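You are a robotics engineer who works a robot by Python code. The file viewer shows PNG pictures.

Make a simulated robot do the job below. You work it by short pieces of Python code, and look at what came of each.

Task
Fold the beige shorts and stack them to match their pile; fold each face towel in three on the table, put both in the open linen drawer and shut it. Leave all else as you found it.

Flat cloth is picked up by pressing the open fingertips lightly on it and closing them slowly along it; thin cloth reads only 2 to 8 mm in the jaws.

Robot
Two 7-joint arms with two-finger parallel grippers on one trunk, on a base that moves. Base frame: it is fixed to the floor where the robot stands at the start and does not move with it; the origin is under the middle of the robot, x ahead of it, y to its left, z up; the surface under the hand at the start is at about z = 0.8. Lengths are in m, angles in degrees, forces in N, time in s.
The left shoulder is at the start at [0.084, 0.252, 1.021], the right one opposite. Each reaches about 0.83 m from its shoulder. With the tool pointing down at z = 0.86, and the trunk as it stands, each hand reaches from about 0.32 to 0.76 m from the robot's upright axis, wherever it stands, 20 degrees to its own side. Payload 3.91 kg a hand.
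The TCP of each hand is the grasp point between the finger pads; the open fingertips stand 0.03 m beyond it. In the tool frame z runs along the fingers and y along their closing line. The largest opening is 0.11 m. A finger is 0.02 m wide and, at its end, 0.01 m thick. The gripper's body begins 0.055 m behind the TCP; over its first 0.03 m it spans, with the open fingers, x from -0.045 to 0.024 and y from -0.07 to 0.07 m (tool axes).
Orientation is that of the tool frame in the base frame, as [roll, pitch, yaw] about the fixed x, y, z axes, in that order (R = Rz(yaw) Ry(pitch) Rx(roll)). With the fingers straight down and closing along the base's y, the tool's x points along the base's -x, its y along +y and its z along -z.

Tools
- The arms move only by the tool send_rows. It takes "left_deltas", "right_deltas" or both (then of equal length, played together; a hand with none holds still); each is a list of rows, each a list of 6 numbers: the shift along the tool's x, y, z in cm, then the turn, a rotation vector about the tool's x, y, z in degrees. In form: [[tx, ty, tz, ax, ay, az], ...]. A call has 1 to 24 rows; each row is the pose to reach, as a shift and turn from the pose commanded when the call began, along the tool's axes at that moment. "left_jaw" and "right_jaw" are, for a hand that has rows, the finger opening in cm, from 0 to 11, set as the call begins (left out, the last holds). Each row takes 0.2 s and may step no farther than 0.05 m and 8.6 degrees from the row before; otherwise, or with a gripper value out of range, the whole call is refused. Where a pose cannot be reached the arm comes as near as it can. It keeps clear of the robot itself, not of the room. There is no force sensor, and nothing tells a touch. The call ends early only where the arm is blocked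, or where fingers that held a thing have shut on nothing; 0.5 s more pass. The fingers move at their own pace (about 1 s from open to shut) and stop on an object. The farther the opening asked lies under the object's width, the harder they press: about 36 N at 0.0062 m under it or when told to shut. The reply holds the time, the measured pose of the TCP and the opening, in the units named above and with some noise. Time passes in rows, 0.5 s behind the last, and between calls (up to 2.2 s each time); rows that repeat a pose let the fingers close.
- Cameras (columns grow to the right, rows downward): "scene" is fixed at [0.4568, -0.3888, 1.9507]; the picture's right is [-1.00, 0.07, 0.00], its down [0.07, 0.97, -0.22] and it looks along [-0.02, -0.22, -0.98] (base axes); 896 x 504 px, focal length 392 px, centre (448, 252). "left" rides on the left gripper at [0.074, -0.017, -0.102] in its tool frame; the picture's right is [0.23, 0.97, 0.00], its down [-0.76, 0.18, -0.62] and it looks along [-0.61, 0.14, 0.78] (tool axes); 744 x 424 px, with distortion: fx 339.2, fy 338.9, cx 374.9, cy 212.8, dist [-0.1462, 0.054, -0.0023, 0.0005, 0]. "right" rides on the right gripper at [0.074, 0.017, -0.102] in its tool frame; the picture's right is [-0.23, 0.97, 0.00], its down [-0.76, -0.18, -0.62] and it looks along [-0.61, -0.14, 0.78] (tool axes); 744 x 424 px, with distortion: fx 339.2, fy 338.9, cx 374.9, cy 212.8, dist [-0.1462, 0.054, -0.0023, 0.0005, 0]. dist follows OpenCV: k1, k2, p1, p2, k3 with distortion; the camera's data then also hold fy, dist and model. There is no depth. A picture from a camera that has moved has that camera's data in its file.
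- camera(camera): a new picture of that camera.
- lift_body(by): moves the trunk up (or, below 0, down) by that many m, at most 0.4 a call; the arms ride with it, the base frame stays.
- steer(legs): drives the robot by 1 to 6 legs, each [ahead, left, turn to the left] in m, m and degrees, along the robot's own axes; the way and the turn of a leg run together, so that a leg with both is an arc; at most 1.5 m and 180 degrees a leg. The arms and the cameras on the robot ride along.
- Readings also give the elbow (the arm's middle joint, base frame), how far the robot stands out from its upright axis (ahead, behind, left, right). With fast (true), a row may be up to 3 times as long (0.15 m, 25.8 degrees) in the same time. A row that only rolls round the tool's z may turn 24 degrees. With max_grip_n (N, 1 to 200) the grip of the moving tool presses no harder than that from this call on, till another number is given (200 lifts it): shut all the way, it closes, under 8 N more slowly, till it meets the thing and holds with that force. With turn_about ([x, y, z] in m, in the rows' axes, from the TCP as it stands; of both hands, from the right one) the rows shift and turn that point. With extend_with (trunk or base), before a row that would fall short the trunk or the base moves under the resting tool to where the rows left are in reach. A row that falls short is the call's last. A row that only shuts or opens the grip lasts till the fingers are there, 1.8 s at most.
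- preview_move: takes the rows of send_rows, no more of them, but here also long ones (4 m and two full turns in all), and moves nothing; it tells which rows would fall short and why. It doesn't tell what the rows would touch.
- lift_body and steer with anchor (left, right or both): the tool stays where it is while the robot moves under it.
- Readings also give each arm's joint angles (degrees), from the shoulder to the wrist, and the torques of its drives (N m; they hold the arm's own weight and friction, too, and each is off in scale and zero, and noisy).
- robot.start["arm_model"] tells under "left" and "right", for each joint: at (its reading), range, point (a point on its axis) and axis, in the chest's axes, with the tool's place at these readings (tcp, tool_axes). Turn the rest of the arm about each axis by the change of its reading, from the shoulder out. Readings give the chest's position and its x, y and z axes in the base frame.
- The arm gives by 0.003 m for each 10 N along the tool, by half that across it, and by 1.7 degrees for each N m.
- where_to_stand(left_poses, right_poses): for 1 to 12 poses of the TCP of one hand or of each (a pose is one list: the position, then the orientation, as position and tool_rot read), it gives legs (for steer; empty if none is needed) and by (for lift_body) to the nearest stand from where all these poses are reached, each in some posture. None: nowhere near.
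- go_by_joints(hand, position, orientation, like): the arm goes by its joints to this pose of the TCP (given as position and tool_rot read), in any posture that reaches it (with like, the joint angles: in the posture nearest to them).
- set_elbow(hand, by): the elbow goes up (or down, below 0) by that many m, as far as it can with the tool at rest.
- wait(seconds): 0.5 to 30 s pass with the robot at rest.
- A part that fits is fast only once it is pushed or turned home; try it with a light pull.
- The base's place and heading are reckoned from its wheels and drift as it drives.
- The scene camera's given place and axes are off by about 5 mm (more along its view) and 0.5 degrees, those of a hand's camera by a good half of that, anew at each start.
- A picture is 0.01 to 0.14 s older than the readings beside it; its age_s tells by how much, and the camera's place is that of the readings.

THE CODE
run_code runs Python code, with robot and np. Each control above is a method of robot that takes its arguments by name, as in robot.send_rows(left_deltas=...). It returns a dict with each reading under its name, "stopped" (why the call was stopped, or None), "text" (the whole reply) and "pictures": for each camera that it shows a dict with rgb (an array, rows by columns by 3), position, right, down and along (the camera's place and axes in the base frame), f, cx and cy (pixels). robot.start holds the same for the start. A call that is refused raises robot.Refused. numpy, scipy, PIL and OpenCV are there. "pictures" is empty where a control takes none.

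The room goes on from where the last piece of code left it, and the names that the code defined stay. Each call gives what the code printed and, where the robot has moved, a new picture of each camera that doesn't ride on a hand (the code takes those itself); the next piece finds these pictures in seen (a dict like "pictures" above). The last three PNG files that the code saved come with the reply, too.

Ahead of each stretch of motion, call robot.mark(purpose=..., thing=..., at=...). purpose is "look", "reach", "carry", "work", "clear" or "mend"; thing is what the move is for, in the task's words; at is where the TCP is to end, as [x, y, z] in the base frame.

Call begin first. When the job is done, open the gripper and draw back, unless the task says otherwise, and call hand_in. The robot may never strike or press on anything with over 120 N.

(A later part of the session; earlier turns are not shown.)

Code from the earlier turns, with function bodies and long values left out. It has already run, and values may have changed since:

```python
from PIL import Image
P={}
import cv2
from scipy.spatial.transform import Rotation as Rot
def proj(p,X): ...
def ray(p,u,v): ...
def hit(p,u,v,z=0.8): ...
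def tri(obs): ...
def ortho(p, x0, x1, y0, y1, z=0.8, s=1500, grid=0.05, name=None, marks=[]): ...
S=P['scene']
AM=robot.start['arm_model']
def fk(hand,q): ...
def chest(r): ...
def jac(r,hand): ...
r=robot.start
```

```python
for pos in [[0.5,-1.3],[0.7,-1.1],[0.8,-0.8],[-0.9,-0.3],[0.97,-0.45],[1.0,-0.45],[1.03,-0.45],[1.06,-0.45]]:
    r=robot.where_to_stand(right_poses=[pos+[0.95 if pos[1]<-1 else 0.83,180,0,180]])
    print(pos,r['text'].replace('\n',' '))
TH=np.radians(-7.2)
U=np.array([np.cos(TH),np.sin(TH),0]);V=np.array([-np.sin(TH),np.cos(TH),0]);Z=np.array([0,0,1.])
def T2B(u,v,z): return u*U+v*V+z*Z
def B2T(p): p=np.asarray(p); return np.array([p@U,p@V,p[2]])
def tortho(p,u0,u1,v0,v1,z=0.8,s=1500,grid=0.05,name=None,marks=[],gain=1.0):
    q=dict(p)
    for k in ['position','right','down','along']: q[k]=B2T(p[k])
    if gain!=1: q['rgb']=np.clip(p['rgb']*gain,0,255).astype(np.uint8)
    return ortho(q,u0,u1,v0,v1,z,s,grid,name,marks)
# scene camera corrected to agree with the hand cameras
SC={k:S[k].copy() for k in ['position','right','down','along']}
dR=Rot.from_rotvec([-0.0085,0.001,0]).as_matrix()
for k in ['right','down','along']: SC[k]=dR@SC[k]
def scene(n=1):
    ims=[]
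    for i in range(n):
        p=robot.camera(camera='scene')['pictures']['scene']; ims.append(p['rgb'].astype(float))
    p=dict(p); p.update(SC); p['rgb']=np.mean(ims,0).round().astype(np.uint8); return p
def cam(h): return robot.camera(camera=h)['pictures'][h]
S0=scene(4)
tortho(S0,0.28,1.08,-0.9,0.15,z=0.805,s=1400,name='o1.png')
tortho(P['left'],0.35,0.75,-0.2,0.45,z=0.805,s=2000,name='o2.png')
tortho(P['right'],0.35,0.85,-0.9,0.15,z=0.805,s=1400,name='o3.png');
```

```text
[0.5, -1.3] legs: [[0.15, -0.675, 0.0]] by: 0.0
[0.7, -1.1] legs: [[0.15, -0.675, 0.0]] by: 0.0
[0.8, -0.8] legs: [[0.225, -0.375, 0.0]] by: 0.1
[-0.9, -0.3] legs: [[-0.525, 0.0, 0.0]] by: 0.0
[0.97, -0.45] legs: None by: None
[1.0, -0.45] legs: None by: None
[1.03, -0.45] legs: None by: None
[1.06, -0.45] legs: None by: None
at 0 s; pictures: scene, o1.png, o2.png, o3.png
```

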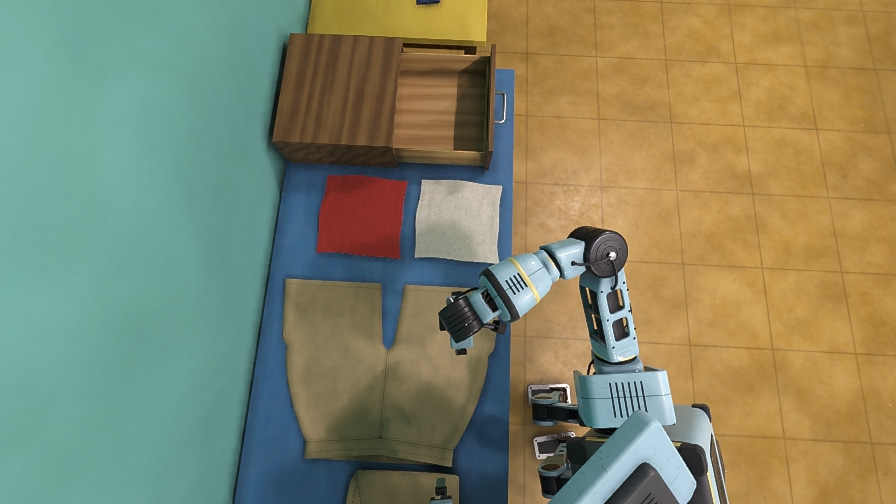

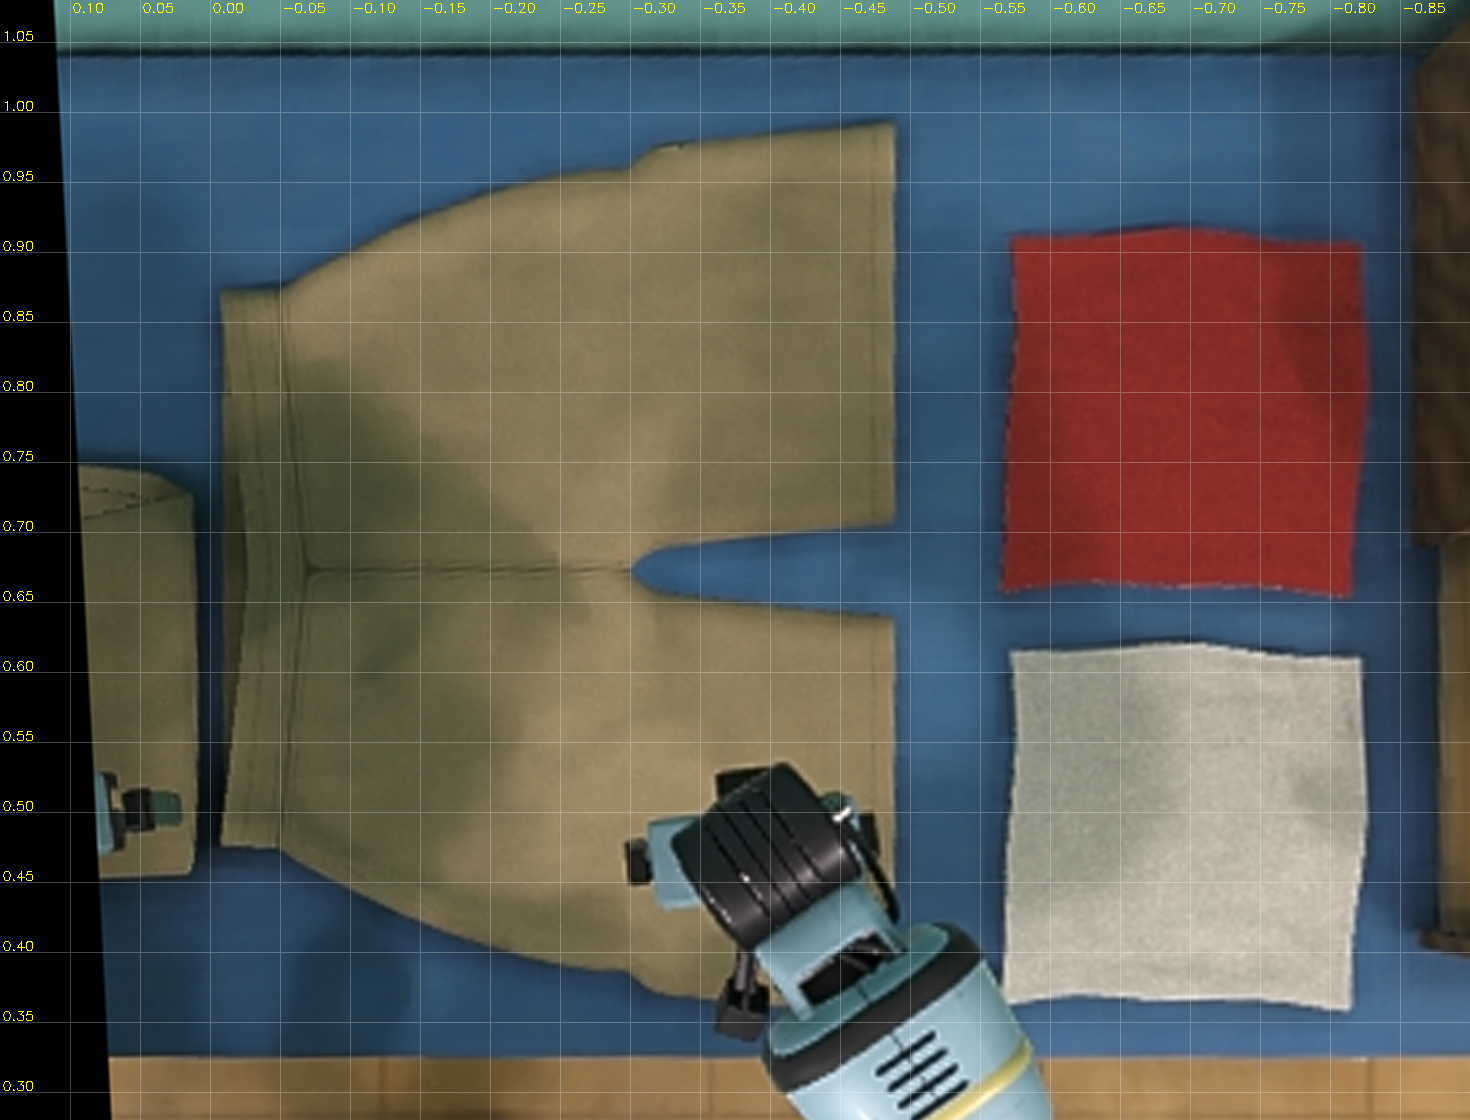

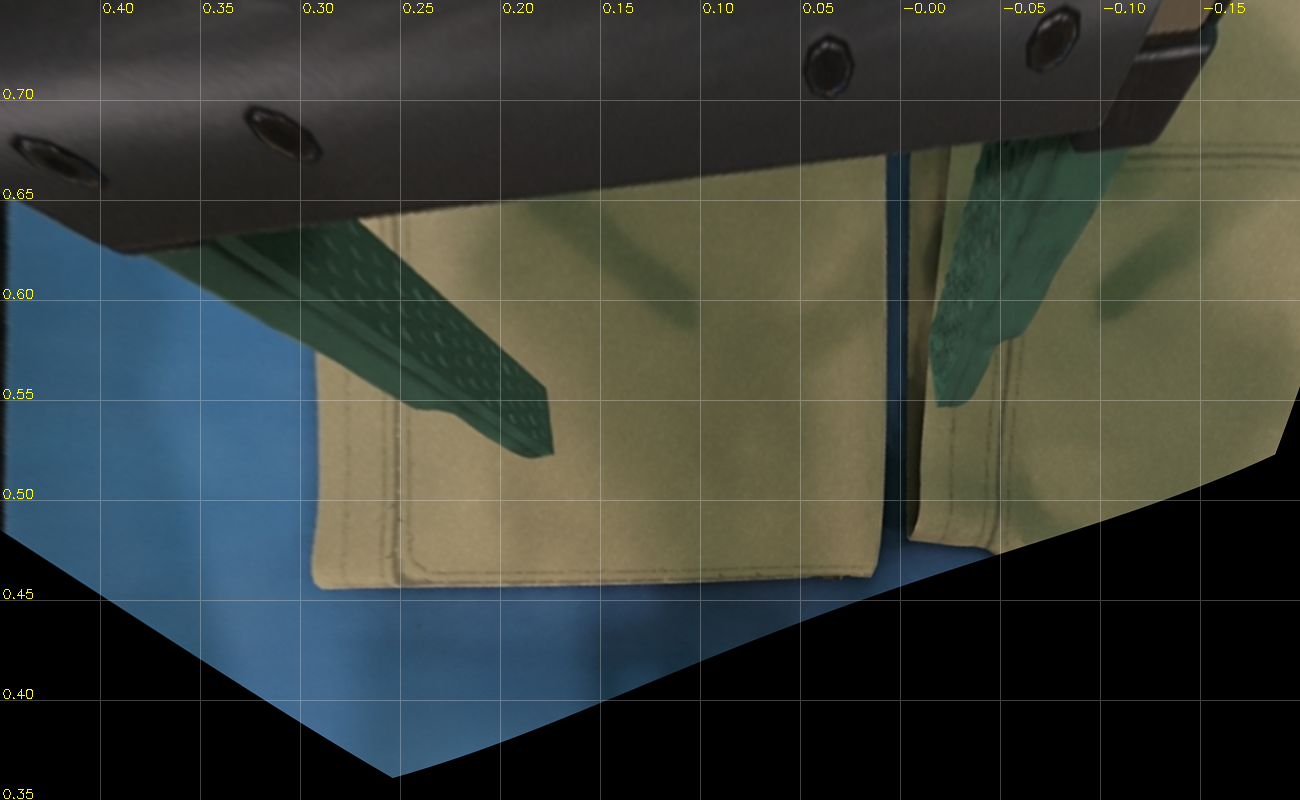

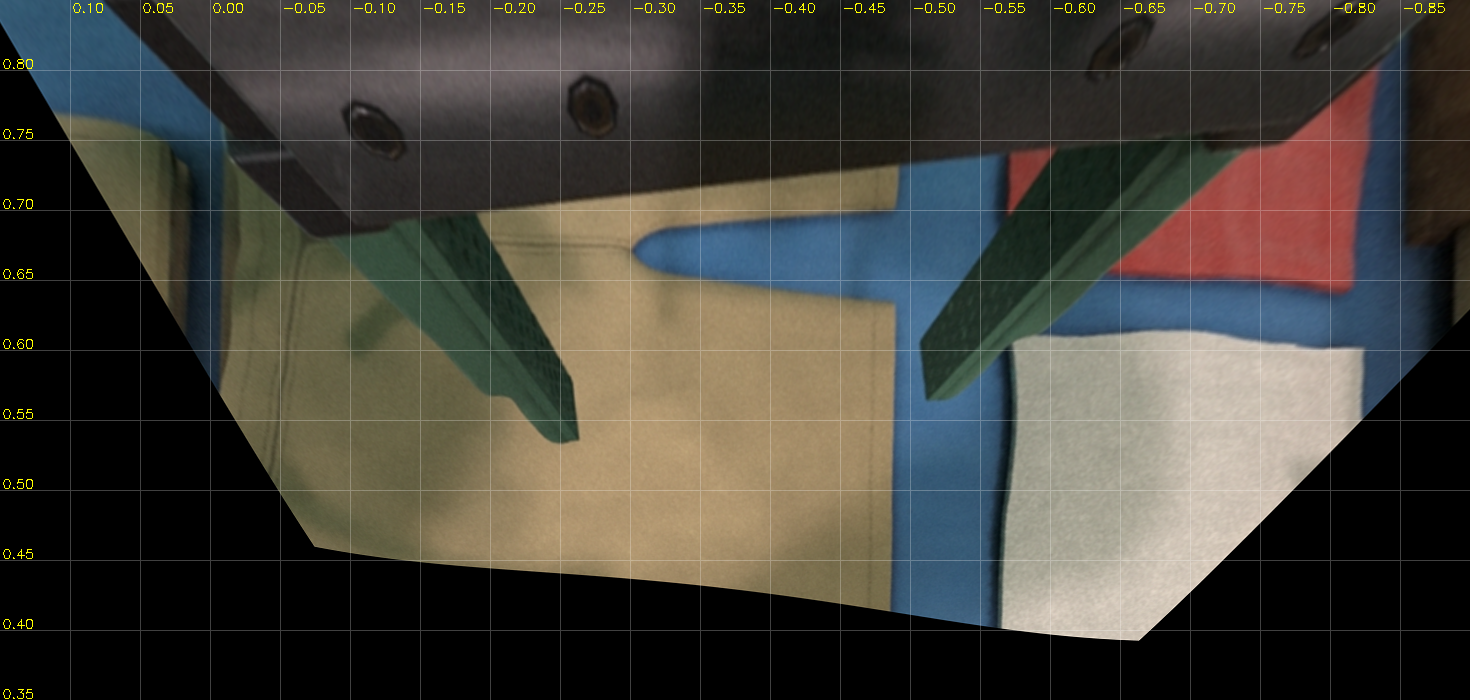

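```python
from scipy.optimize import least_squares
R0=Rot.from_euler('xyz',[180,0,180],degrees=True).as_matrix()
def ori(yaw=0,fwd=0,left=0):
    # table-frame yaw of the down-pointing tool (0: camera toward robot, jaws along v); fingers leaned toward +u by fwd, toward +v by left
    return (Rot.from_rotvec(-V*np.radians(fwd))*Rot.from_rotvec(U*np.radians(left))*Rot.from_euler('z',TH+np.radians(yaw))).as_matrix()@R0
C0=chest(robot.start)
def chest_at(bu,bv,hd=0):
    Rz=Rot.from_euler('z',hd,degrees=True).as_matrix()
    return T2B(bu,bv,0)+Rz@C0[0], Rz@C0[1]
def ik(hand,p,R,q0,ch,w=0.002,ez=None):
    c,C=ch; rg=np.array(AM[hand]['range'])
    q0=np.clip(q0,rg[:,0]+1e-3,rg[:,1]-1e-3)
    def f(q):
        pp,RR,pts,_=fk(hand,q)
        e=[(c+C@pp-p)*100,Rot.from_matrix(C@RR@R.T).as_rotvec()*30,(q-q0)*w]
        if ez is not None: e.append([((c+C@pts[3])[2]-ez)*10])
        return np.concatenate(e)
    s=least_squares(f,q0,bounds=(rg[:,0],rg[:,1]))
    pp,RR,pts,_=fk(hand,s.x)
    return s.x,np.linalg.norm(s.fun[:6]),c+C@pts[3]
qn=np.array([120,30,-70,90,90,-90,60.])
for hand,poses in [('right',[((0.385,-0.43,0.93),0,(0,0)),((0.385,-0.43,0.83),0,(0,0)),((0.55,-0.43,1.03),0,(0,0)),((0.55,-0.43,1.03),0,(0.235,-0.17)),((0.8,-0.43,1.0),5,(0.235,-0.17)),((0.965,-0.43,0.84),10,(0.235,-0.17))]),
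                   ('left',[((0.49,-0.06,0.83),0,(0,0)),((0.6,-0.06,0.97),0,(0,0)),((0.6,-0.06,0.97),0,(0.235,-0.17)),((0.86,-0.06,0.84),10,(0.235,-0.17))])]:
  for yaw in [90,-90]:
    for q0 in ([qn,np.array(robot.start[hand+'_joint angles'])] if hand=='right' else [np.array(robot.start[hand+'_joint angles'])]):
      q=q0.copy(); print(hand,yaw)
      for pos,fw,b in poses:
        q,e,el=ik(hand,T2B(*pos),ori(yaw,fw),q,chest_at(*b))
        print('   ',pos,q.round(0),round(e,2),B2T(el).round(2))
```

```text
right 90
    (0.385, -0.43, 0.93) [ 125.  100.  -71.  126.  102. -106.  -55.] 0.0 [ 0.13 -0.57  1.03]
    (0.385, -0.43, 0.83) [118. 103. -84. 129.  90. -88. -57.] 0.0 [ 0.11 -0.57  1.03]
    (0.55, -0.43, 1.03) [ 150.   68.  -90.   84.   97. -115.  -65.] 0.0 [ 0.29 -0.52  1.09]
    (0.55, -0.43, 1.03) [ 165.   74.  -85.  139.  132. -109.  -10.] 0.0 [ 0.48 -0.71  1.1 ]
    (0.8, -0.43, 1.0) [151.  56. -97.  98. 103. -99. -40.] 0.0 [ 0.57 -0.64  1.11]
    (0.965, -0.43, 0.84) [ 131.   38. -102.   61.   93.  -77.  -60.] 0.0 [ 0.65 -0.55  1.05]
right 90
    (0.385, -0.43, 0.93) [  -4.   79.   64.  126.   98. -115.  -54.] 0.0 [ 0.14 -0.57  0.99]
    (0.385, -0.43, 0.83) [ -11.   73.   53.  129.   85. -102.  -57.] 0.0 [ 0.12 -0.57  0.96]
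    (0.55, -0.43, 1.03) [ -11.  113.   64.   84.  105. -107.  -67.] 0.0 [ 0.27 -0.52  1.12]
    (0.55, -0.43, 1.03) [   7.  107.   71.  139.  133. -104.  -15.] 0.0 [ 0.45 -0.71  1.13]
    (0.8, -0.43, 1.0) [-14. 127.  63.  98. 111. -90. -43.] 0.0 [ 0.56 -0.64  1.16]
    (0.965, -0.43, 0.84) [-41. 145.  61.  61. 105. -70. -61.] 0.0 [ 0.65 -0.54  1.08]
right -90
    (0.385, -0.43, 0.93) [ 122.  100.  -68.  126.  102. -105.  125.] 0.0 [ 0.13 -0.57  1.03]
    (0.385, -0.43, 0.83) [114. 103. -81. 129.  91. -87. 123.] 0.0 [ 0.11 -0.57  1.03]
    (0.55, -0.43, 1.03) [ 150.   68.  -90.   84.   97. -115.  115.] 0.0 [ 0.29 -0.52  1.09]
    (0.55, -0.43, 1.03) [ 165.   74.  -85.  139.  132. -109.  170.] 0.0 [ 0.48 -0.71  1.1 ]
    (0.8, -0.43, 1.0) [151.  56. -97.  98. 103. -99. 140.] 0.0 [ 0.57 -0.64  1.11]
    (0.965, -0.43, 0.84) [ 131.   38. -102.   61.   93.  -77.  120.] 0.0 [ 0.65 -0.55  1.05]
right -90
    (0.385, -0.43, 0.93) [ 45. 143. -29. 126. 133. -55.  99.] 0.0 [ 0.12 -0.45  1.28]
    (0.385, -0.43, 0.83) [ 30. 138. -32. 129. 120. -38. 108.] 0.0 [ 0.19 -0.47  1.25]
    (0.55, -0.43, 1.03) [ 18. 144.  -3.  84. 146. -76.  91.] 0.0 [ 0.25 -0.42  1.27]
    (0.55, -0.43, 1.03) [ 55. 147.   6. 139. 150. -71. 126.] 0.0 [ 0.3  -0.6   1.29]
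    (0.8, -0.43, 1.0) [ 10. 147.  21.  98. 137. -67. 121.] 0.0 [ 0.52 -0.56  1.27]
    (0.965, -0.43, 0.84) [-37. 147.  51.  61. 114. -65. 117.] 0.0 [ 0.65 -0.53  1.1 ]
left 90
    (0.49, -0.06, 0.83) [127.  -7. -93.  75.  93. -87. 165.] 0.0 [0.38 0.23 1.03]
    (0.6, -0.06, 0.97) [140. -23. -90.  28. 102. -98. 134.] 1.25 [0.35 0.14 1.1 ]
    (0.6, -0.06, 0.97) [159.  26. -99. 120. 120. -81. 172.] 0.0 [0.53 0.24 1.19]
    (0.86, -0.06, 0.84) [ 138.    8. -112.   69.  102.  -70.  141.] 0.0 [0.61 0.15 1.09]
left -90
    (0.49, -0.06, 0.83) [126.  -7. -91.  75.  91. -89. -14.] 0.0 [0.38 0.23 1.03]
    (0.6, -0.06, 0.97) [140. -23. -90.  28. 102. -99. -46.] 1.24 [0.35 0.14 1.1 ]
    (0.6, -0.06, 0.97) [146.  26. -86. 120. 113. -92.  -3.] 0.0 [0.56 0.25 1.14]
    (0.86, -0.06, 0.84) [ 132.   10. -101.   69.   92.  -77.  -38.] 0.0 [0.61 0.16 1.06]
at 0 s; pictures: none, as the robot has not moved
```

```python
from scipy.interpolate import PchipInterpolator, CubicSpline
from scipy.spatial.transform import Slerp
LAST=[robot.start]; CMD={}
def meas(h,r=None):
    r=r or LAST[0]
    return np.array(r[h+'_position']),Rot.from_euler('xyz',r[h+'_tool_rot'],degrees=True).as_matrix()
def sync(hs=('left','right')):
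    for h in hs: CMD[h]=meas(h)
sync()
LOG=[]
def show(r,full=True):
    LAST[0]=r; LOG.append({k:v for k,v in r.items() if k!='pictures'})
    print('t',r['t'],'stopped',r['stopped'],'base',r['robot x, y, heading'],'chest',r['chest position'])
    for h in ['left','right']:
        p,R=meas(h,r)
        print(' ',h,'T',B2T(p),'err',((p-CMD[h][0])*1000).round(1),'ang %.1f'%np.degrees(np.linalg.norm(Rot.from_matrix(R@CMD[h][1].T).as_rotvec())),'gap',r[h+'_finger_gap'])
        if full: print('     q',r[h+'_joint angles'],'tau',r[h+'_joint torques'],'el',B2T(r[h+'_elbow']).round(2))
    ex=[l for l in r['text'].split('\n') if ':' not in l or l.split(':')[0] not in r]
    if ex: print('  TEXT',ex)
def ease(n,a=0.3,b=0.3):
    t=(np.arange(n*20)+.5)/(n*20)
    v=np.minimum(1,np.minimum(t/a if a else 1,(1-t)/b if b else 1)); s=np.cumsum(v); s/=s[-1]
    return s[19::20]
def path(h,keys,n,a=0.3,b=0.3,start=None,knots=None):
    ks=[start or CMD[h]]+list(keys)
    ps=np.array([k[0] for k in ks]); Rs=Rot.from_matrix(np.array([k[1] for k in ks]))
    if knots is None:
        d=np.hypot(np.linalg.norm(np.diff(ps,axis=0),axis=1),0.3*(Rs[1:]*Rs[:-1].inv()).magnitude())+1e-6
        s=np.r_[0,np.cumsum(d)]/d.sum()
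    else: s=np.array(knots,float)
    f=PchipInterpolator(s,ps) if len(ks)>2 else (lambda t:ps[0]+(ps[1]-ps[0])*t)
    sl=Slerp(s,Rs)
    return [(np.array(f(t)),sl(min(t,s[-1])).as_matrix()) for t in ease(n,a,b)]
def torows(h,poses):
    p0,Rr=CMD[h]
    return [list(np.r_[Rr.T@(p-p0)*100,np.degrees(Rot.from_matrix(Rr.T@R).as_rotvec())].round(3)) for p,R in poses]
def steps(h,poses):
    ks=[CMD[h]]+list(poses)
    return max(np.linalg.norm(b[0]-a[0]) for a,b in zip(ks,ks[1:])),max(np.degrees(Rot.from_matrix(b[1]@a[1].T).magnitude()) for a,b in zip(ks,ks[1:]))
def prev(left=None,right=None):
    kw={}
    for h,ps in (('left',left),('right',right)):
        if ps: kw[h+'_deltas']=[[float(x) for x in r] for r in torows(h,ps)]; print(h,'max step',np.round(steps(h,ps),3))
    t=robot.preview_move(**kw)['text']; print(t); return 'every row is in reach' in t
def move(left=None,right=None,lj=None,rj=None,full=True,**kw):
    for h,ps,j in (('left',left,lj),('right',right,rj)):
        if ps:
            kw[h+'_deltas']=[[float(x) for x in r] for r in torows(h,ps)]
            if j is not None: kw[h+'_jaw']=j
    r=robot.send_rows(**kw)
    for h,ps in (('left',left),('right',right)):
        if ps: CMD[h]=ps[-1]
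    show(r,full)
    if r['stopped']: print('STOPPED',r['text']); sync()
    return r
def K(u,v,z,yaw=0,fwd=0,left=0): return (T2B(u,v,z),ori(yaw,fwd,left))
def big(p,name,f=2,rot=0):
    im=Image.fromarray(p['rgb']); im=im.resize((im.width*f,im.height*f),Image.LANCZOS)
    if rot: im=im.rotate(rot,expand=True)
    im.save(name)

robot.mark(purpose='reach',thing='beige shorts',at=list(T2B(0.49,-0.07,0.83)))
r=robot.steer(legs=[[0,-0.19,0]]); LAST[0]=r; sync(); show(r)
print(r['text'])
```

```text
t 2.5 stopped None base [0.0005, -0.1921, -0.0] chest [0.0673, -0.1933, 1.0328]
  left T [ 0.5192 -0.1342  0.9401] err [0. 0. 0.] ang 0.0 gap 0.1102
     q [134.8, 11.2, -84.4, 88.7, 100.1, -97.6, 78.6] tau [16.86, -0.01, 7.58, -1.11, 0.02, -0.17, -0.05] el [0.4  0.14 1.08]
  right T [ 0.5044 -0.5615  1.0023] err [0. 0. 0.] ang 0.0 gap 0.1102
     q [22.6, 117.0, 23.8, 108.5, 118.0, -90.8, 27.6] tau [9.0, 13.12, 7.08, -2.92, 0.05, -0.05, 0.16] el [ 0.24 -0.71  1.17]
t: 2.5
left_position: [0.4983, -0.1982, 0.9401]
left_tool_rot: [-179.8, -0.1, 179.9]
left_finger_gap: 0.1102
left_joint angles: [134.8, 11.2, -84.4, 88.7, 100.1, -97.6, 78.6]
left_joint torques: [16.86, -0.01, 7.58, -1.11, 0.02, -0.17, -0.05]
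left_elbow: [0.4101, 0.0938, 1.084]
right_position: [0.43, -0.6203, 1.0023]
right_tool_rot: [-179.8, 0.0, 179.5]
right_finger_gap: 0.1102
right_joint angles: [22.6, 117.0, 23.8, 108.5, 118.0, -90.8, 27.6]
right_joint torques: [9.0, 13.12, 7.08, -2.92, 0.05, -0.05, 0.16]
right_elbow: [0.1449, -0.737, 1.1741]
trunk travel left (down, up): [-0.282, 0.233]
robot x, y, heading: [0.0005, -0.1921, -0.0]
stands out: [0.54, 0.32, 0.35, 0.62]
chest position: [0.0673, -0.1933, 1.0328]
chest axes: [[0.8234, 0.0007, -0.5674], [-0.0011, 1.0, -0.0004], [0.5674, 0.001, 0.8234]]
at 2 s; pictures: scene
```

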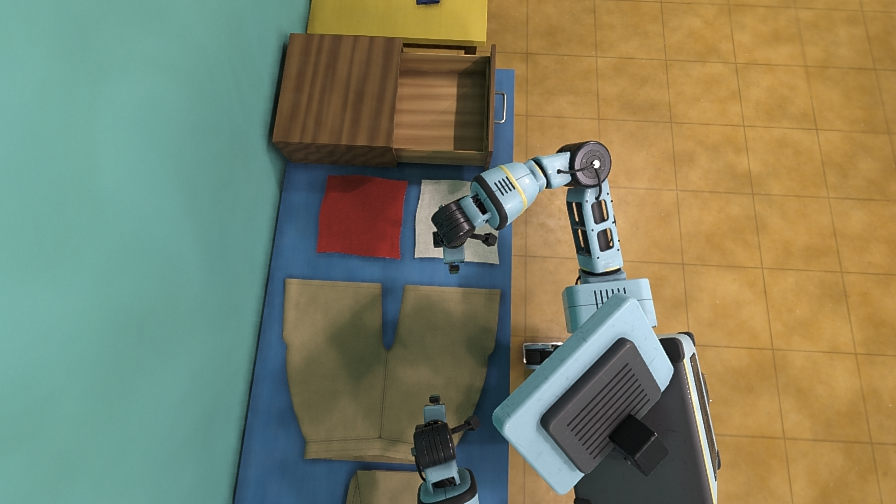

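```python
L1=cam('left');R1=cam('right');S1=scene(3)
tortho(L1,0.35,0.85,-0.45,0.3,z=0.805,s=2000,name='o2.png')
tortho(R1,0.35,0.85,-1.05,-0.05,z=0.805,s=1400,name='o3.png')
tortho(S1,0.28,1.08,-0.9,0.15,z=0.805,s=1400,name='o1.png');
```

```text
at 2 s; pictures: o2.png, o3.png, o1.png
```

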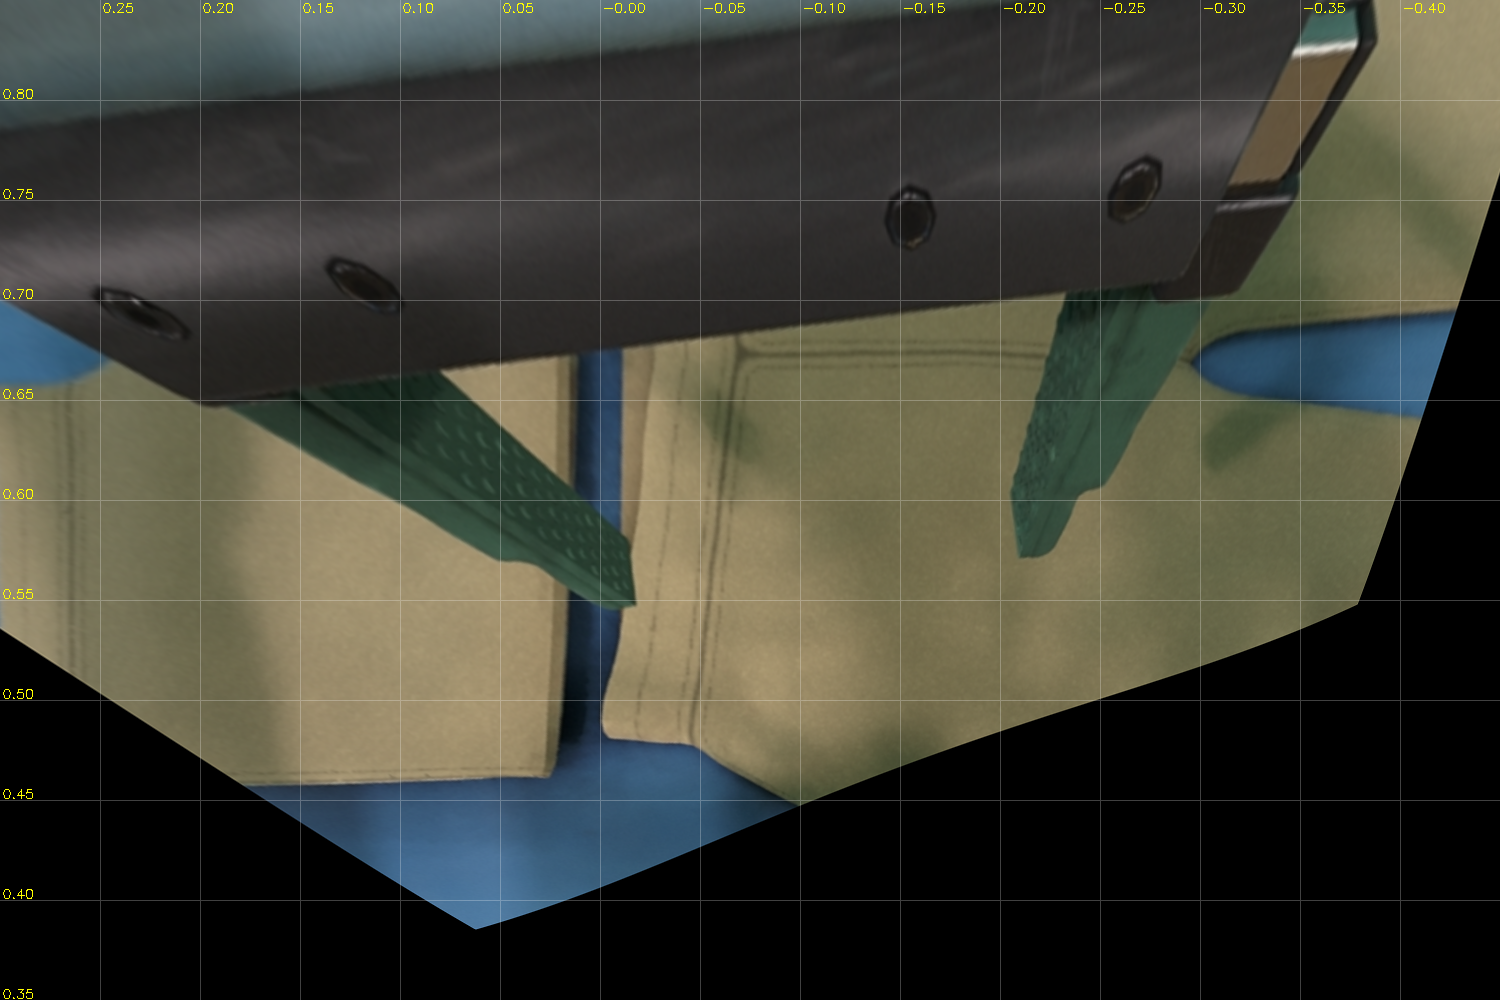

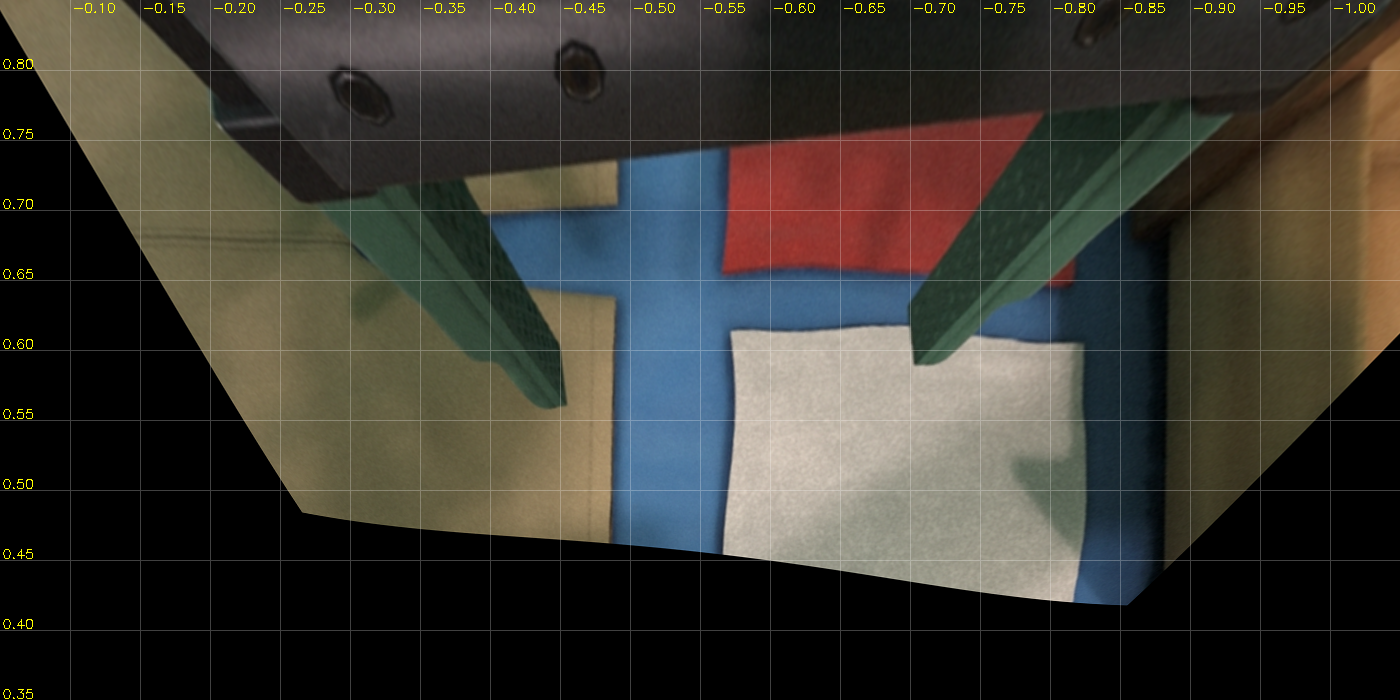

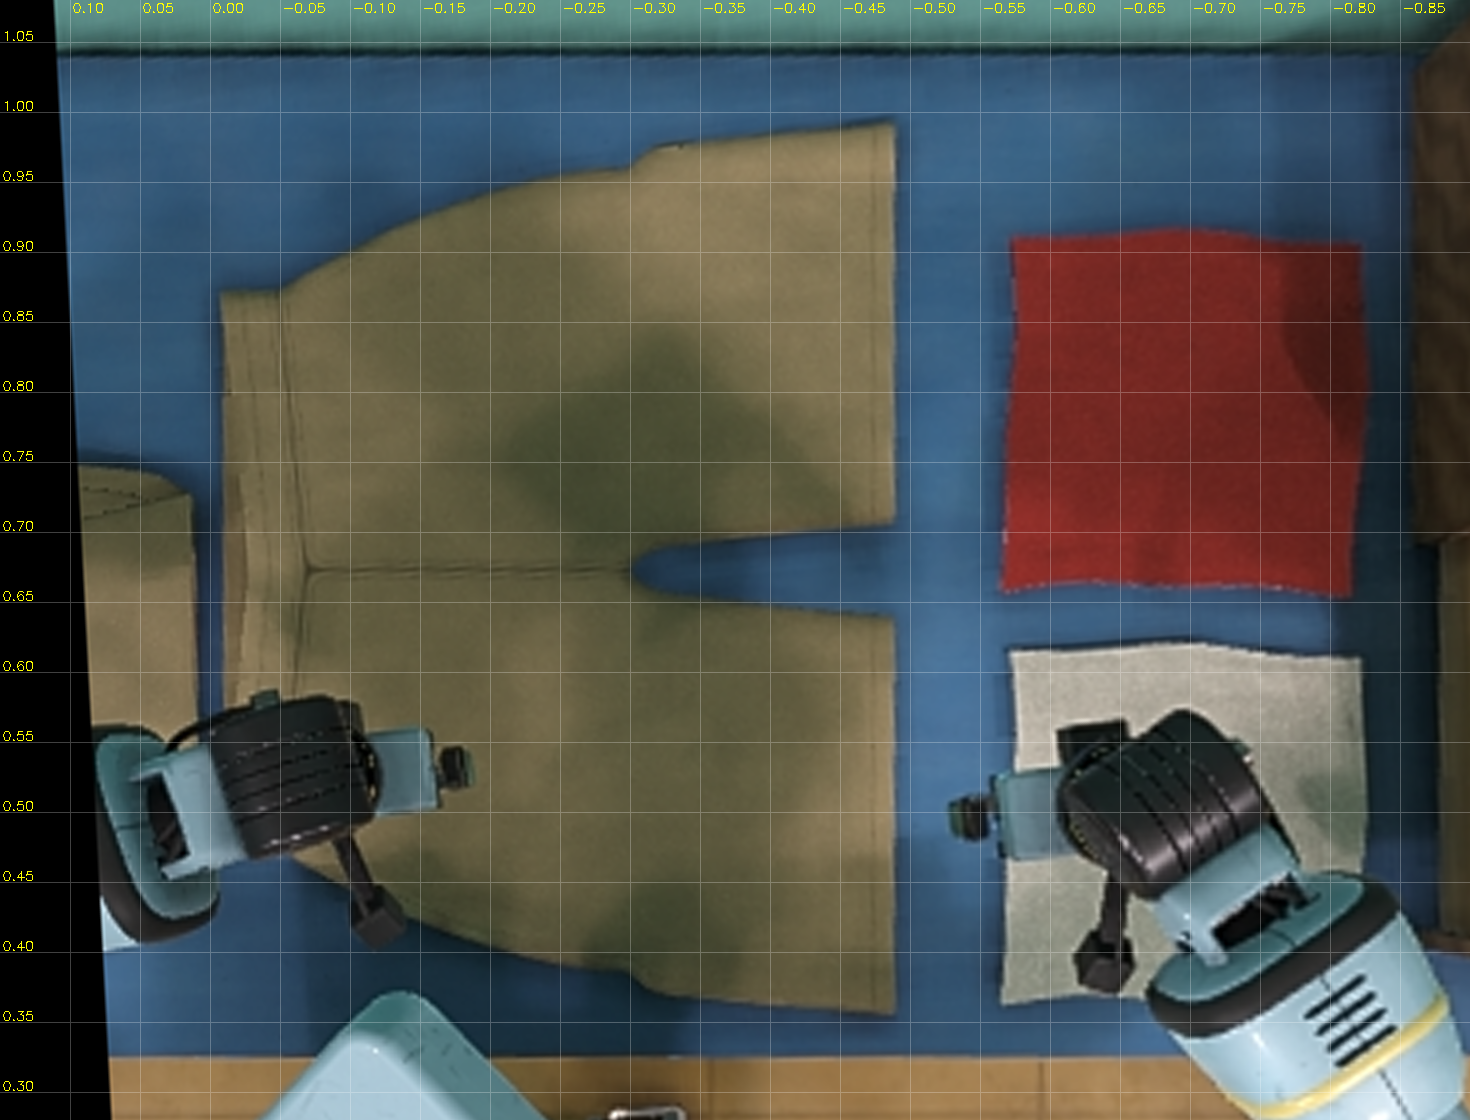

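```python
pR,RR=K(0.39,-0.43,0.915,90)
q,e,el=ik('right',pR,RR,np.array([122,98,-75,128,100,-100,-55.]),chest(LAST[0]),ez=1.08)
print(q.round(0),e,B2T(el))
c,C=chest(LAST[0]); q0=np.array(LAST[0]['right_joint angles'])
for s in np.linspace(0,1,9):
    p,R,pts,_=fk('right',q0+(q-q0)*s); print(B2T(c+C@p).round(3),B2T((C@R)[:,2]).round(2),B2T(c+C@pts[3]).round(2))
```

```text
[ 153.   72. -101.  142.  108.  -93.  -13.] 0.0007623023423341696 [ 0.2935 -0.722   1.0786]
[ 0.504 -0.561  1.002] [ 0. -0. -1.] [ 0.24 -0.71  1.17]
[ 0.475 -0.589  0.987] [ 0.01  0.05 -1.  ] [ 0.2  -0.73  1.15]
[ 0.453 -0.593  0.964] [ 0.    0.12 -0.99] [ 0.18 -0.75  1.11]
[ 0.44  -0.574  0.94 ] [-0.01  0.2  -0.98] [ 0.17 -0.76  1.08]
[ 0.432 -0.541  0.923] [-0.03  0.25 -0.97] [ 0.19 -0.76  1.05]
[ 0.425 -0.501  0.914] [-0.05  0.26 -0.96] [ 0.22 -0.76  1.03]
[ 0.416 -0.465  0.912] [-0.06  0.22 -0.97] [ 0.25 -0.75  1.03]
[ 0.403 -0.439  0.913] [-0.04  0.13 -0.99] [ 0.28 -0.74  1.05]
[ 0.39  -0.43   0.915] [ 0. -0. -1.] [ 0.29 -0.72  1.08]
at 2 s; pictures: none, as the robot has not moved
```

```python
for u,v,lf in [(0.39,-0.43,0),(0.39,-0.45,0),(0.39,-0.45,10),(0.40,-0.45,0),(0.39,-0.46,6),(0.39,-0.39,-10)]:
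    k=K(u,v,0.832,90,0,lf)
    q2,e,el=ik('right',*k,q,chest(LAST[0])); print(u,v,lf,q2.round(1),round(e,3))
    prev(right=[k])
```

```text
0.39 -0.43 0 [ 143.9   72.5 -110.8  144.    91.9  -84.1  -12.4] 0.435
right max step [ 0.244 83.3  ]
right hand would fall short: row 1 (row 1: joint 4 at its end (1 is at the shoulder); short by 0.009 m and 3.0 degrees; the last pose is in reach with the trunk moved by 0.05 m; with extend_with the robot looks for a place from which the rows are in reach)
0.39 -0.45 0 [ 144.5   77.3 -111.2  144.    91.5  -85.6  -16.9] 0.376
right max step [ 0.233 83.3  ]
right hand would fall short: row 1 (row 1: joint 4 at its end (1 is at the shoulder); short by 0.008 m and 2.0 degrees; the last pose is in reach with the trunk moved by 0.05 m; with extend_with the robot looks for a place from which the rows are in reach)
0.39 -0.45 10 [ 143.2   85.2 -109.8  144.    94.   -78.9  -24.7] 0.0
right max step [ 0.233 83.807]
every row is in reach
0.4 -0.45 0 [ 143.    76.8 -109.7  142.9   91.1  -85.6  -17.4] 0.0
right max step [ 0.229 83.3  ]
every row is in reach
0.39 -0.46 6 [ 143.6   84.5 -109.9  144.    92.8  -82.5  -23.7] 0.04
right max step [ 0.229 83.487]
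every row is in reach
0.39 -0.39 -10 [ 141.5   55.3 -108.9  142.9   92.5  -89.4    3.1] 0.0
right max step [ 0.267 83.772]
every row is in reach
at 2 s; pictures: scene
```

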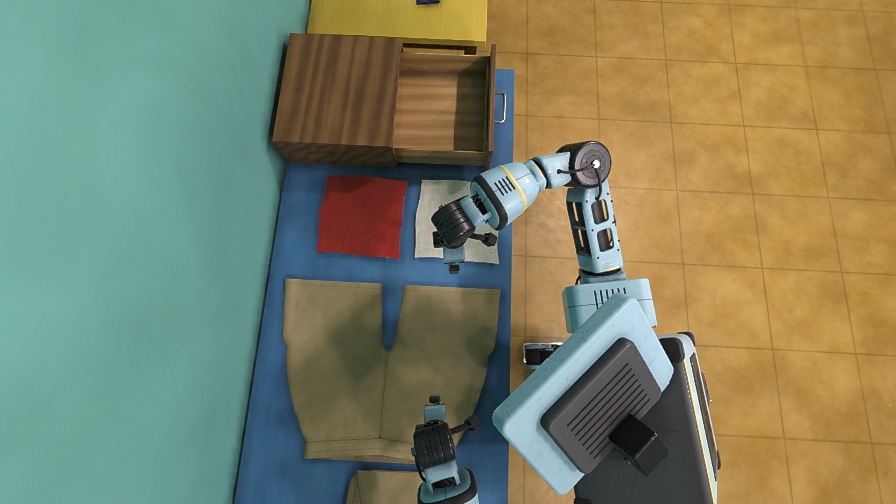

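```python
r=robot.lift_body(by=0.08,anchor='both'); show(r); print(r['chest axes'], r['trunk travel left (down, up)'])
sync()
C0=(chest(r)[0]-np.array(r['robot x, y, heading'][:2]+[0]),chest(r)[1])
print(C0)
q=np.array([122,85,-85,128,100,-100,-40.])
for pos,fw,b in [((0.39,-0.43,0.915),0,(0.024,-0.19)),((0.39,-0.43,0.83),0,(0.024,-0.19)),((0.57,-0.43,1.05),0,(0.024,-0.19)),((0.965,-0.43,0.85),10,(0.235,-0.19)),((0.965,-0.43,0.85),0,(0.235,-0.19)),((0.94,-0.245,0.83),0,(0.235,-0.19))]:
    q,e,el=ik('right',T2B(*pos),ori(90,fw),q,chest_at(*b)); print(pos,q.round(0),round(e,2),B2T(el).round(2))
```

```text
t 4.3 stopped None base [0.0005, -0.1925, -0.0] chest [0.0544, -0.1941, 1.1059]
  left T [ 0.5193 -0.1351  0.9396] err [ 0.  -0.9 -0.5] ang 0.2 gap 0.1102
     q [125.0, 11.4, -90.5, 88.8, 95.0, -90.4, 77.3] tau [18.12, -0.44, 8.52, 0.02, 0.04, -0.21, 0.0] el [0.39 0.14 1.12]
  right T [ 0.5046 -0.5621  1.0015] err [ 0.2 -0.6 -0.8] ang 0.0 gap 0.1102
     q [11.1, 115.8, 19.7, 111.7, 112.2, -80.3, 29.0] tau [9.87, 11.85, 7.73, -2.57, 0.13, -0.13, 0.11] el [ 0.24 -0.72  1.23]
[[0.8655, 0.001, -0.5009], [-0.0011, 1.0, 0.0], [0.5009, 0.0005, 0.8655]] [-0.362, 0.153]
(array([ 0.0539, -0.0016,  1.1059]), array([[ 0.8655, -0.0011,  0.5009],
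       [ 0.001 ,  1.    ,  0.0005],
       [-0.5009,  0.    ,  0.8655]]))
(0.39, -0.43, 0.915) [119.  73. -87. 143.  92. -92. -13.] 0.0 [ 0.29 -0.72  1.1 ]
(0.39, -0.43, 0.83) [108.  72. -95. 140.  75. -83. -13.] 0.0 [ 0.29 -0.72  1.07]
(0.57, -0.43, 1.05) [ 131.   53.  -80.   98.  100. -107.  -36.] 0.0 [ 0.38 -0.65  1.14]
(0.965, -0.43, 0.85) [114.  33. -89.  54.  83. -76. -61.] 0.0 [ 0.65 -0.55  1.07]
(0.965, -0.43, 0.85) [114.  23. -88.  34.  87. -86. -72.] 0.0 [ 0.66 -0.5   1.07]
(0.94, -0.245, 0.83) [113.   4. -89.  28.  86. -84. -58.] 0.0 [ 0.67 -0.38  1.05]
at 4 s; pictures: scene
```

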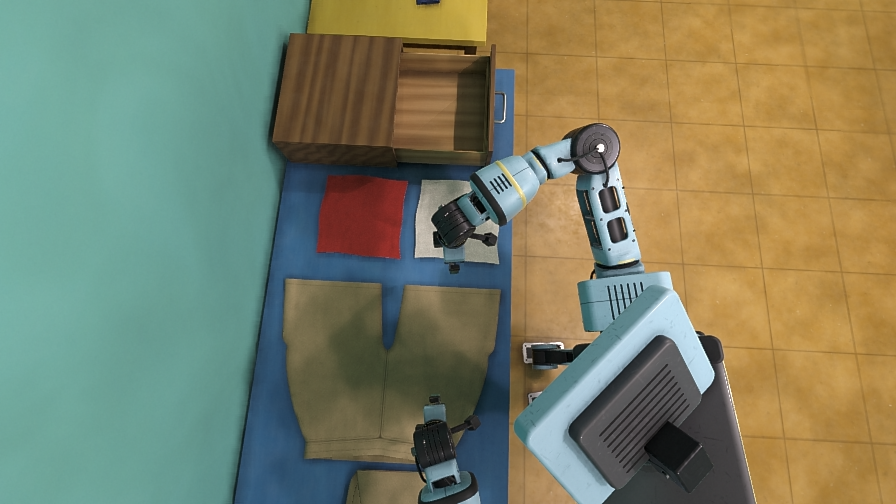

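```python
pR,RR=K(0.402,-0.435,0.915,90)
q,e,el=ik('right',pR,RR,np.array([122,73,-87,140,92,-92,-13.]),chest(LAST[0]),ez=1.11); print(q.round(0),e)
robot.mark(purpose='reach',thing='beige shorts',at=list(T2B(0.39,-0.435,0.83)))
r=robot.go_by_joints(hand='right',position=[float(x) for x in pR],orientation=[float(x) for x in Rot.from_matrix(RR).as_euler('xyz',degrees=True)],like=[float(x) for x in q])
CMD['right']=(pR,RR); show(r)
n=15
pl=path('left',[K(0.505,-0.075,0.885,-80),K(0.5,-0.062,0.85,-90)],n,0.2,0.25)
pr=path('right',[K(0.392,-0.435,0.85,90)],n)
if prev(pl,pr):
    move(pl,pr,lj=4.5,rj=4.5)
    L=cam('left');Rr=cam('right');big(L,'l.png');big(Rr,'r.png')
```

```text
[128.  73. -96. 140.  92. -89. -15.] 0.00017673593996548947
t 9.3 stopped None base [0.0006, -0.1925, -0.0] chest [0.0544, -0.194, 1.1064]
  left T [ 0.5193 -0.135   0.9407] err [0.  0.1 1.1] ang 0.1 gap 0.1102
     q [124.7, 11.4, -90.1, 88.8, 94.7, -90.8, 77.3] tau [17.35, -0.46, 8.22, 0.23, 0.04, -0.11, 0.03] el [0.39 0.14 1.12]
  right T [ 0.4024 -0.4353  0.9149] err [ 0.4 -0.3 -0.1] ang 0.3 gap 0.1102
     q [123.7, 72.5, -92.1, 140.1, 91.9, -90.3, -15.2] tau [8.69, 0.58, 6.47, -0.51, 0.06, 0.02, 0.12] el [ 0.29 -0.72  1.1 ]
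left max step [0.018 8.544]
right max step [0.006 0.   ]
every row is in reach
t 12.7 stopped None base [0.0005, -0.1925, -0.0] chest [0.0541, -0.194, 1.1072]
  left T [ 0.5002 -0.0617  0.8505] err [0.2 0.3 0.5] ang 0.1 gap 0.0449
     q [116.4, 23.9, -95.3, 99.8, 85.6, -83.9, -21.1] tau [16.45, -1.96, 8.62, 0.79, 0.06, -0.15, 0.01] el [0.36 0.21 1.08]
  right T [ 0.3926 -0.4357  0.8501] err [ 0.5 -0.8  0.1] ang 0.3 gap 0.0449
     q [114.3, 72.8, -97.1, 140.8, 79.4, -83.4, -13.9] tau [8.76, 1.6, 6.07, 1.09, 0.06, -0.04, 0.13] el [ 0.29 -0.72  1.08]
at 13 s; pictures: scene, l.png, r.png
```

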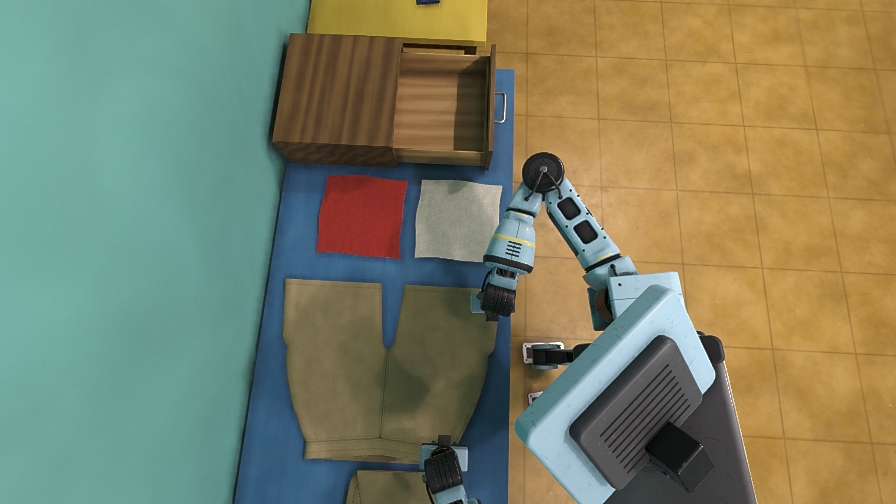

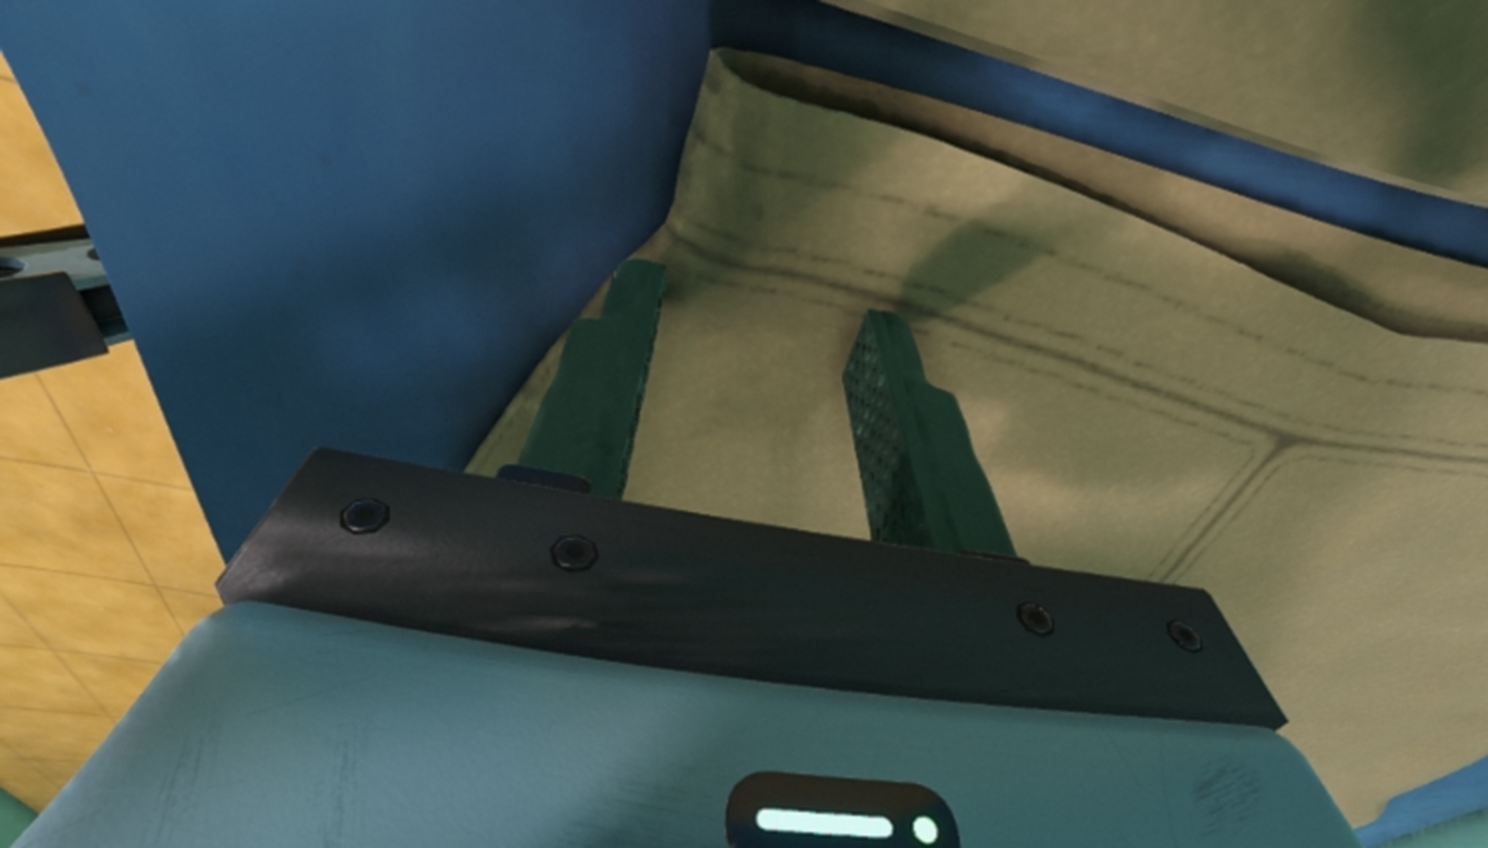

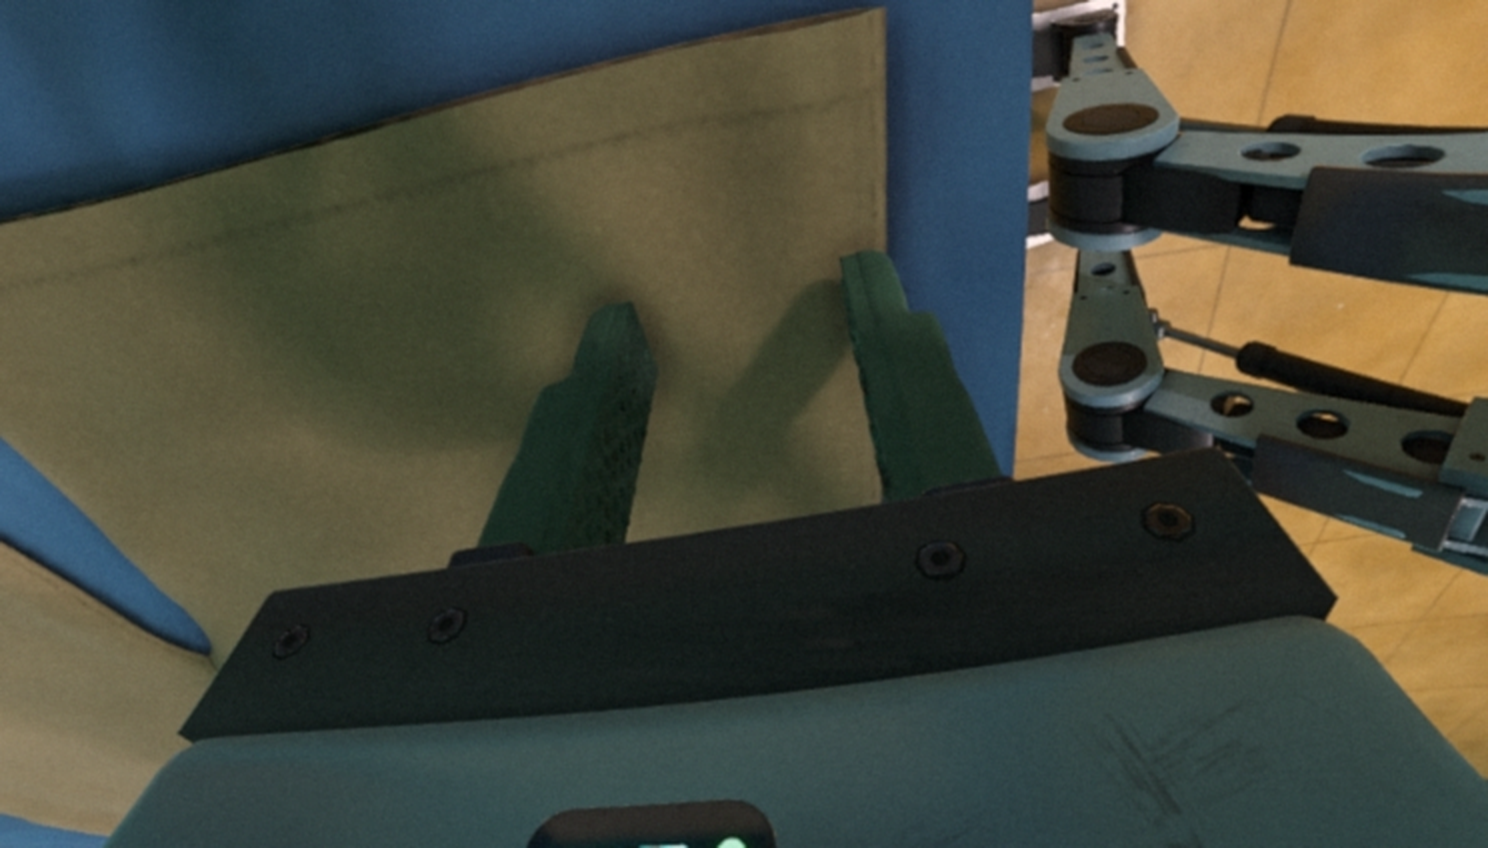

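```python
tortho(L,0.3,0.75,-0.2,0.08,z=0.803,s=2500,name='o2.png')
tortho(Rr,0.3,0.75,-0.56,-0.25,z=0.803,s=2500,name='o3.png')
# fingertips
for h,p in (('left',L),('right',Rr)):
    P0,R=meas(h)
    for sy in (-1,1):
        print(h,[ (proj(p,P0+R@np.array([sx*0.01,sy*0.0225,0.03]))*2).round(0) for sx in (1,-1)])
```

```text
left [array([655., 256.]), array([642., 336.])]
left [array([860., 300.]), array([833., 373.])]
right [array([637., 304.]), array([664., 377.])]
right [array([839., 261.]), array([853., 340.])]
at 13 s; pictures: o2.png, o3.png
```

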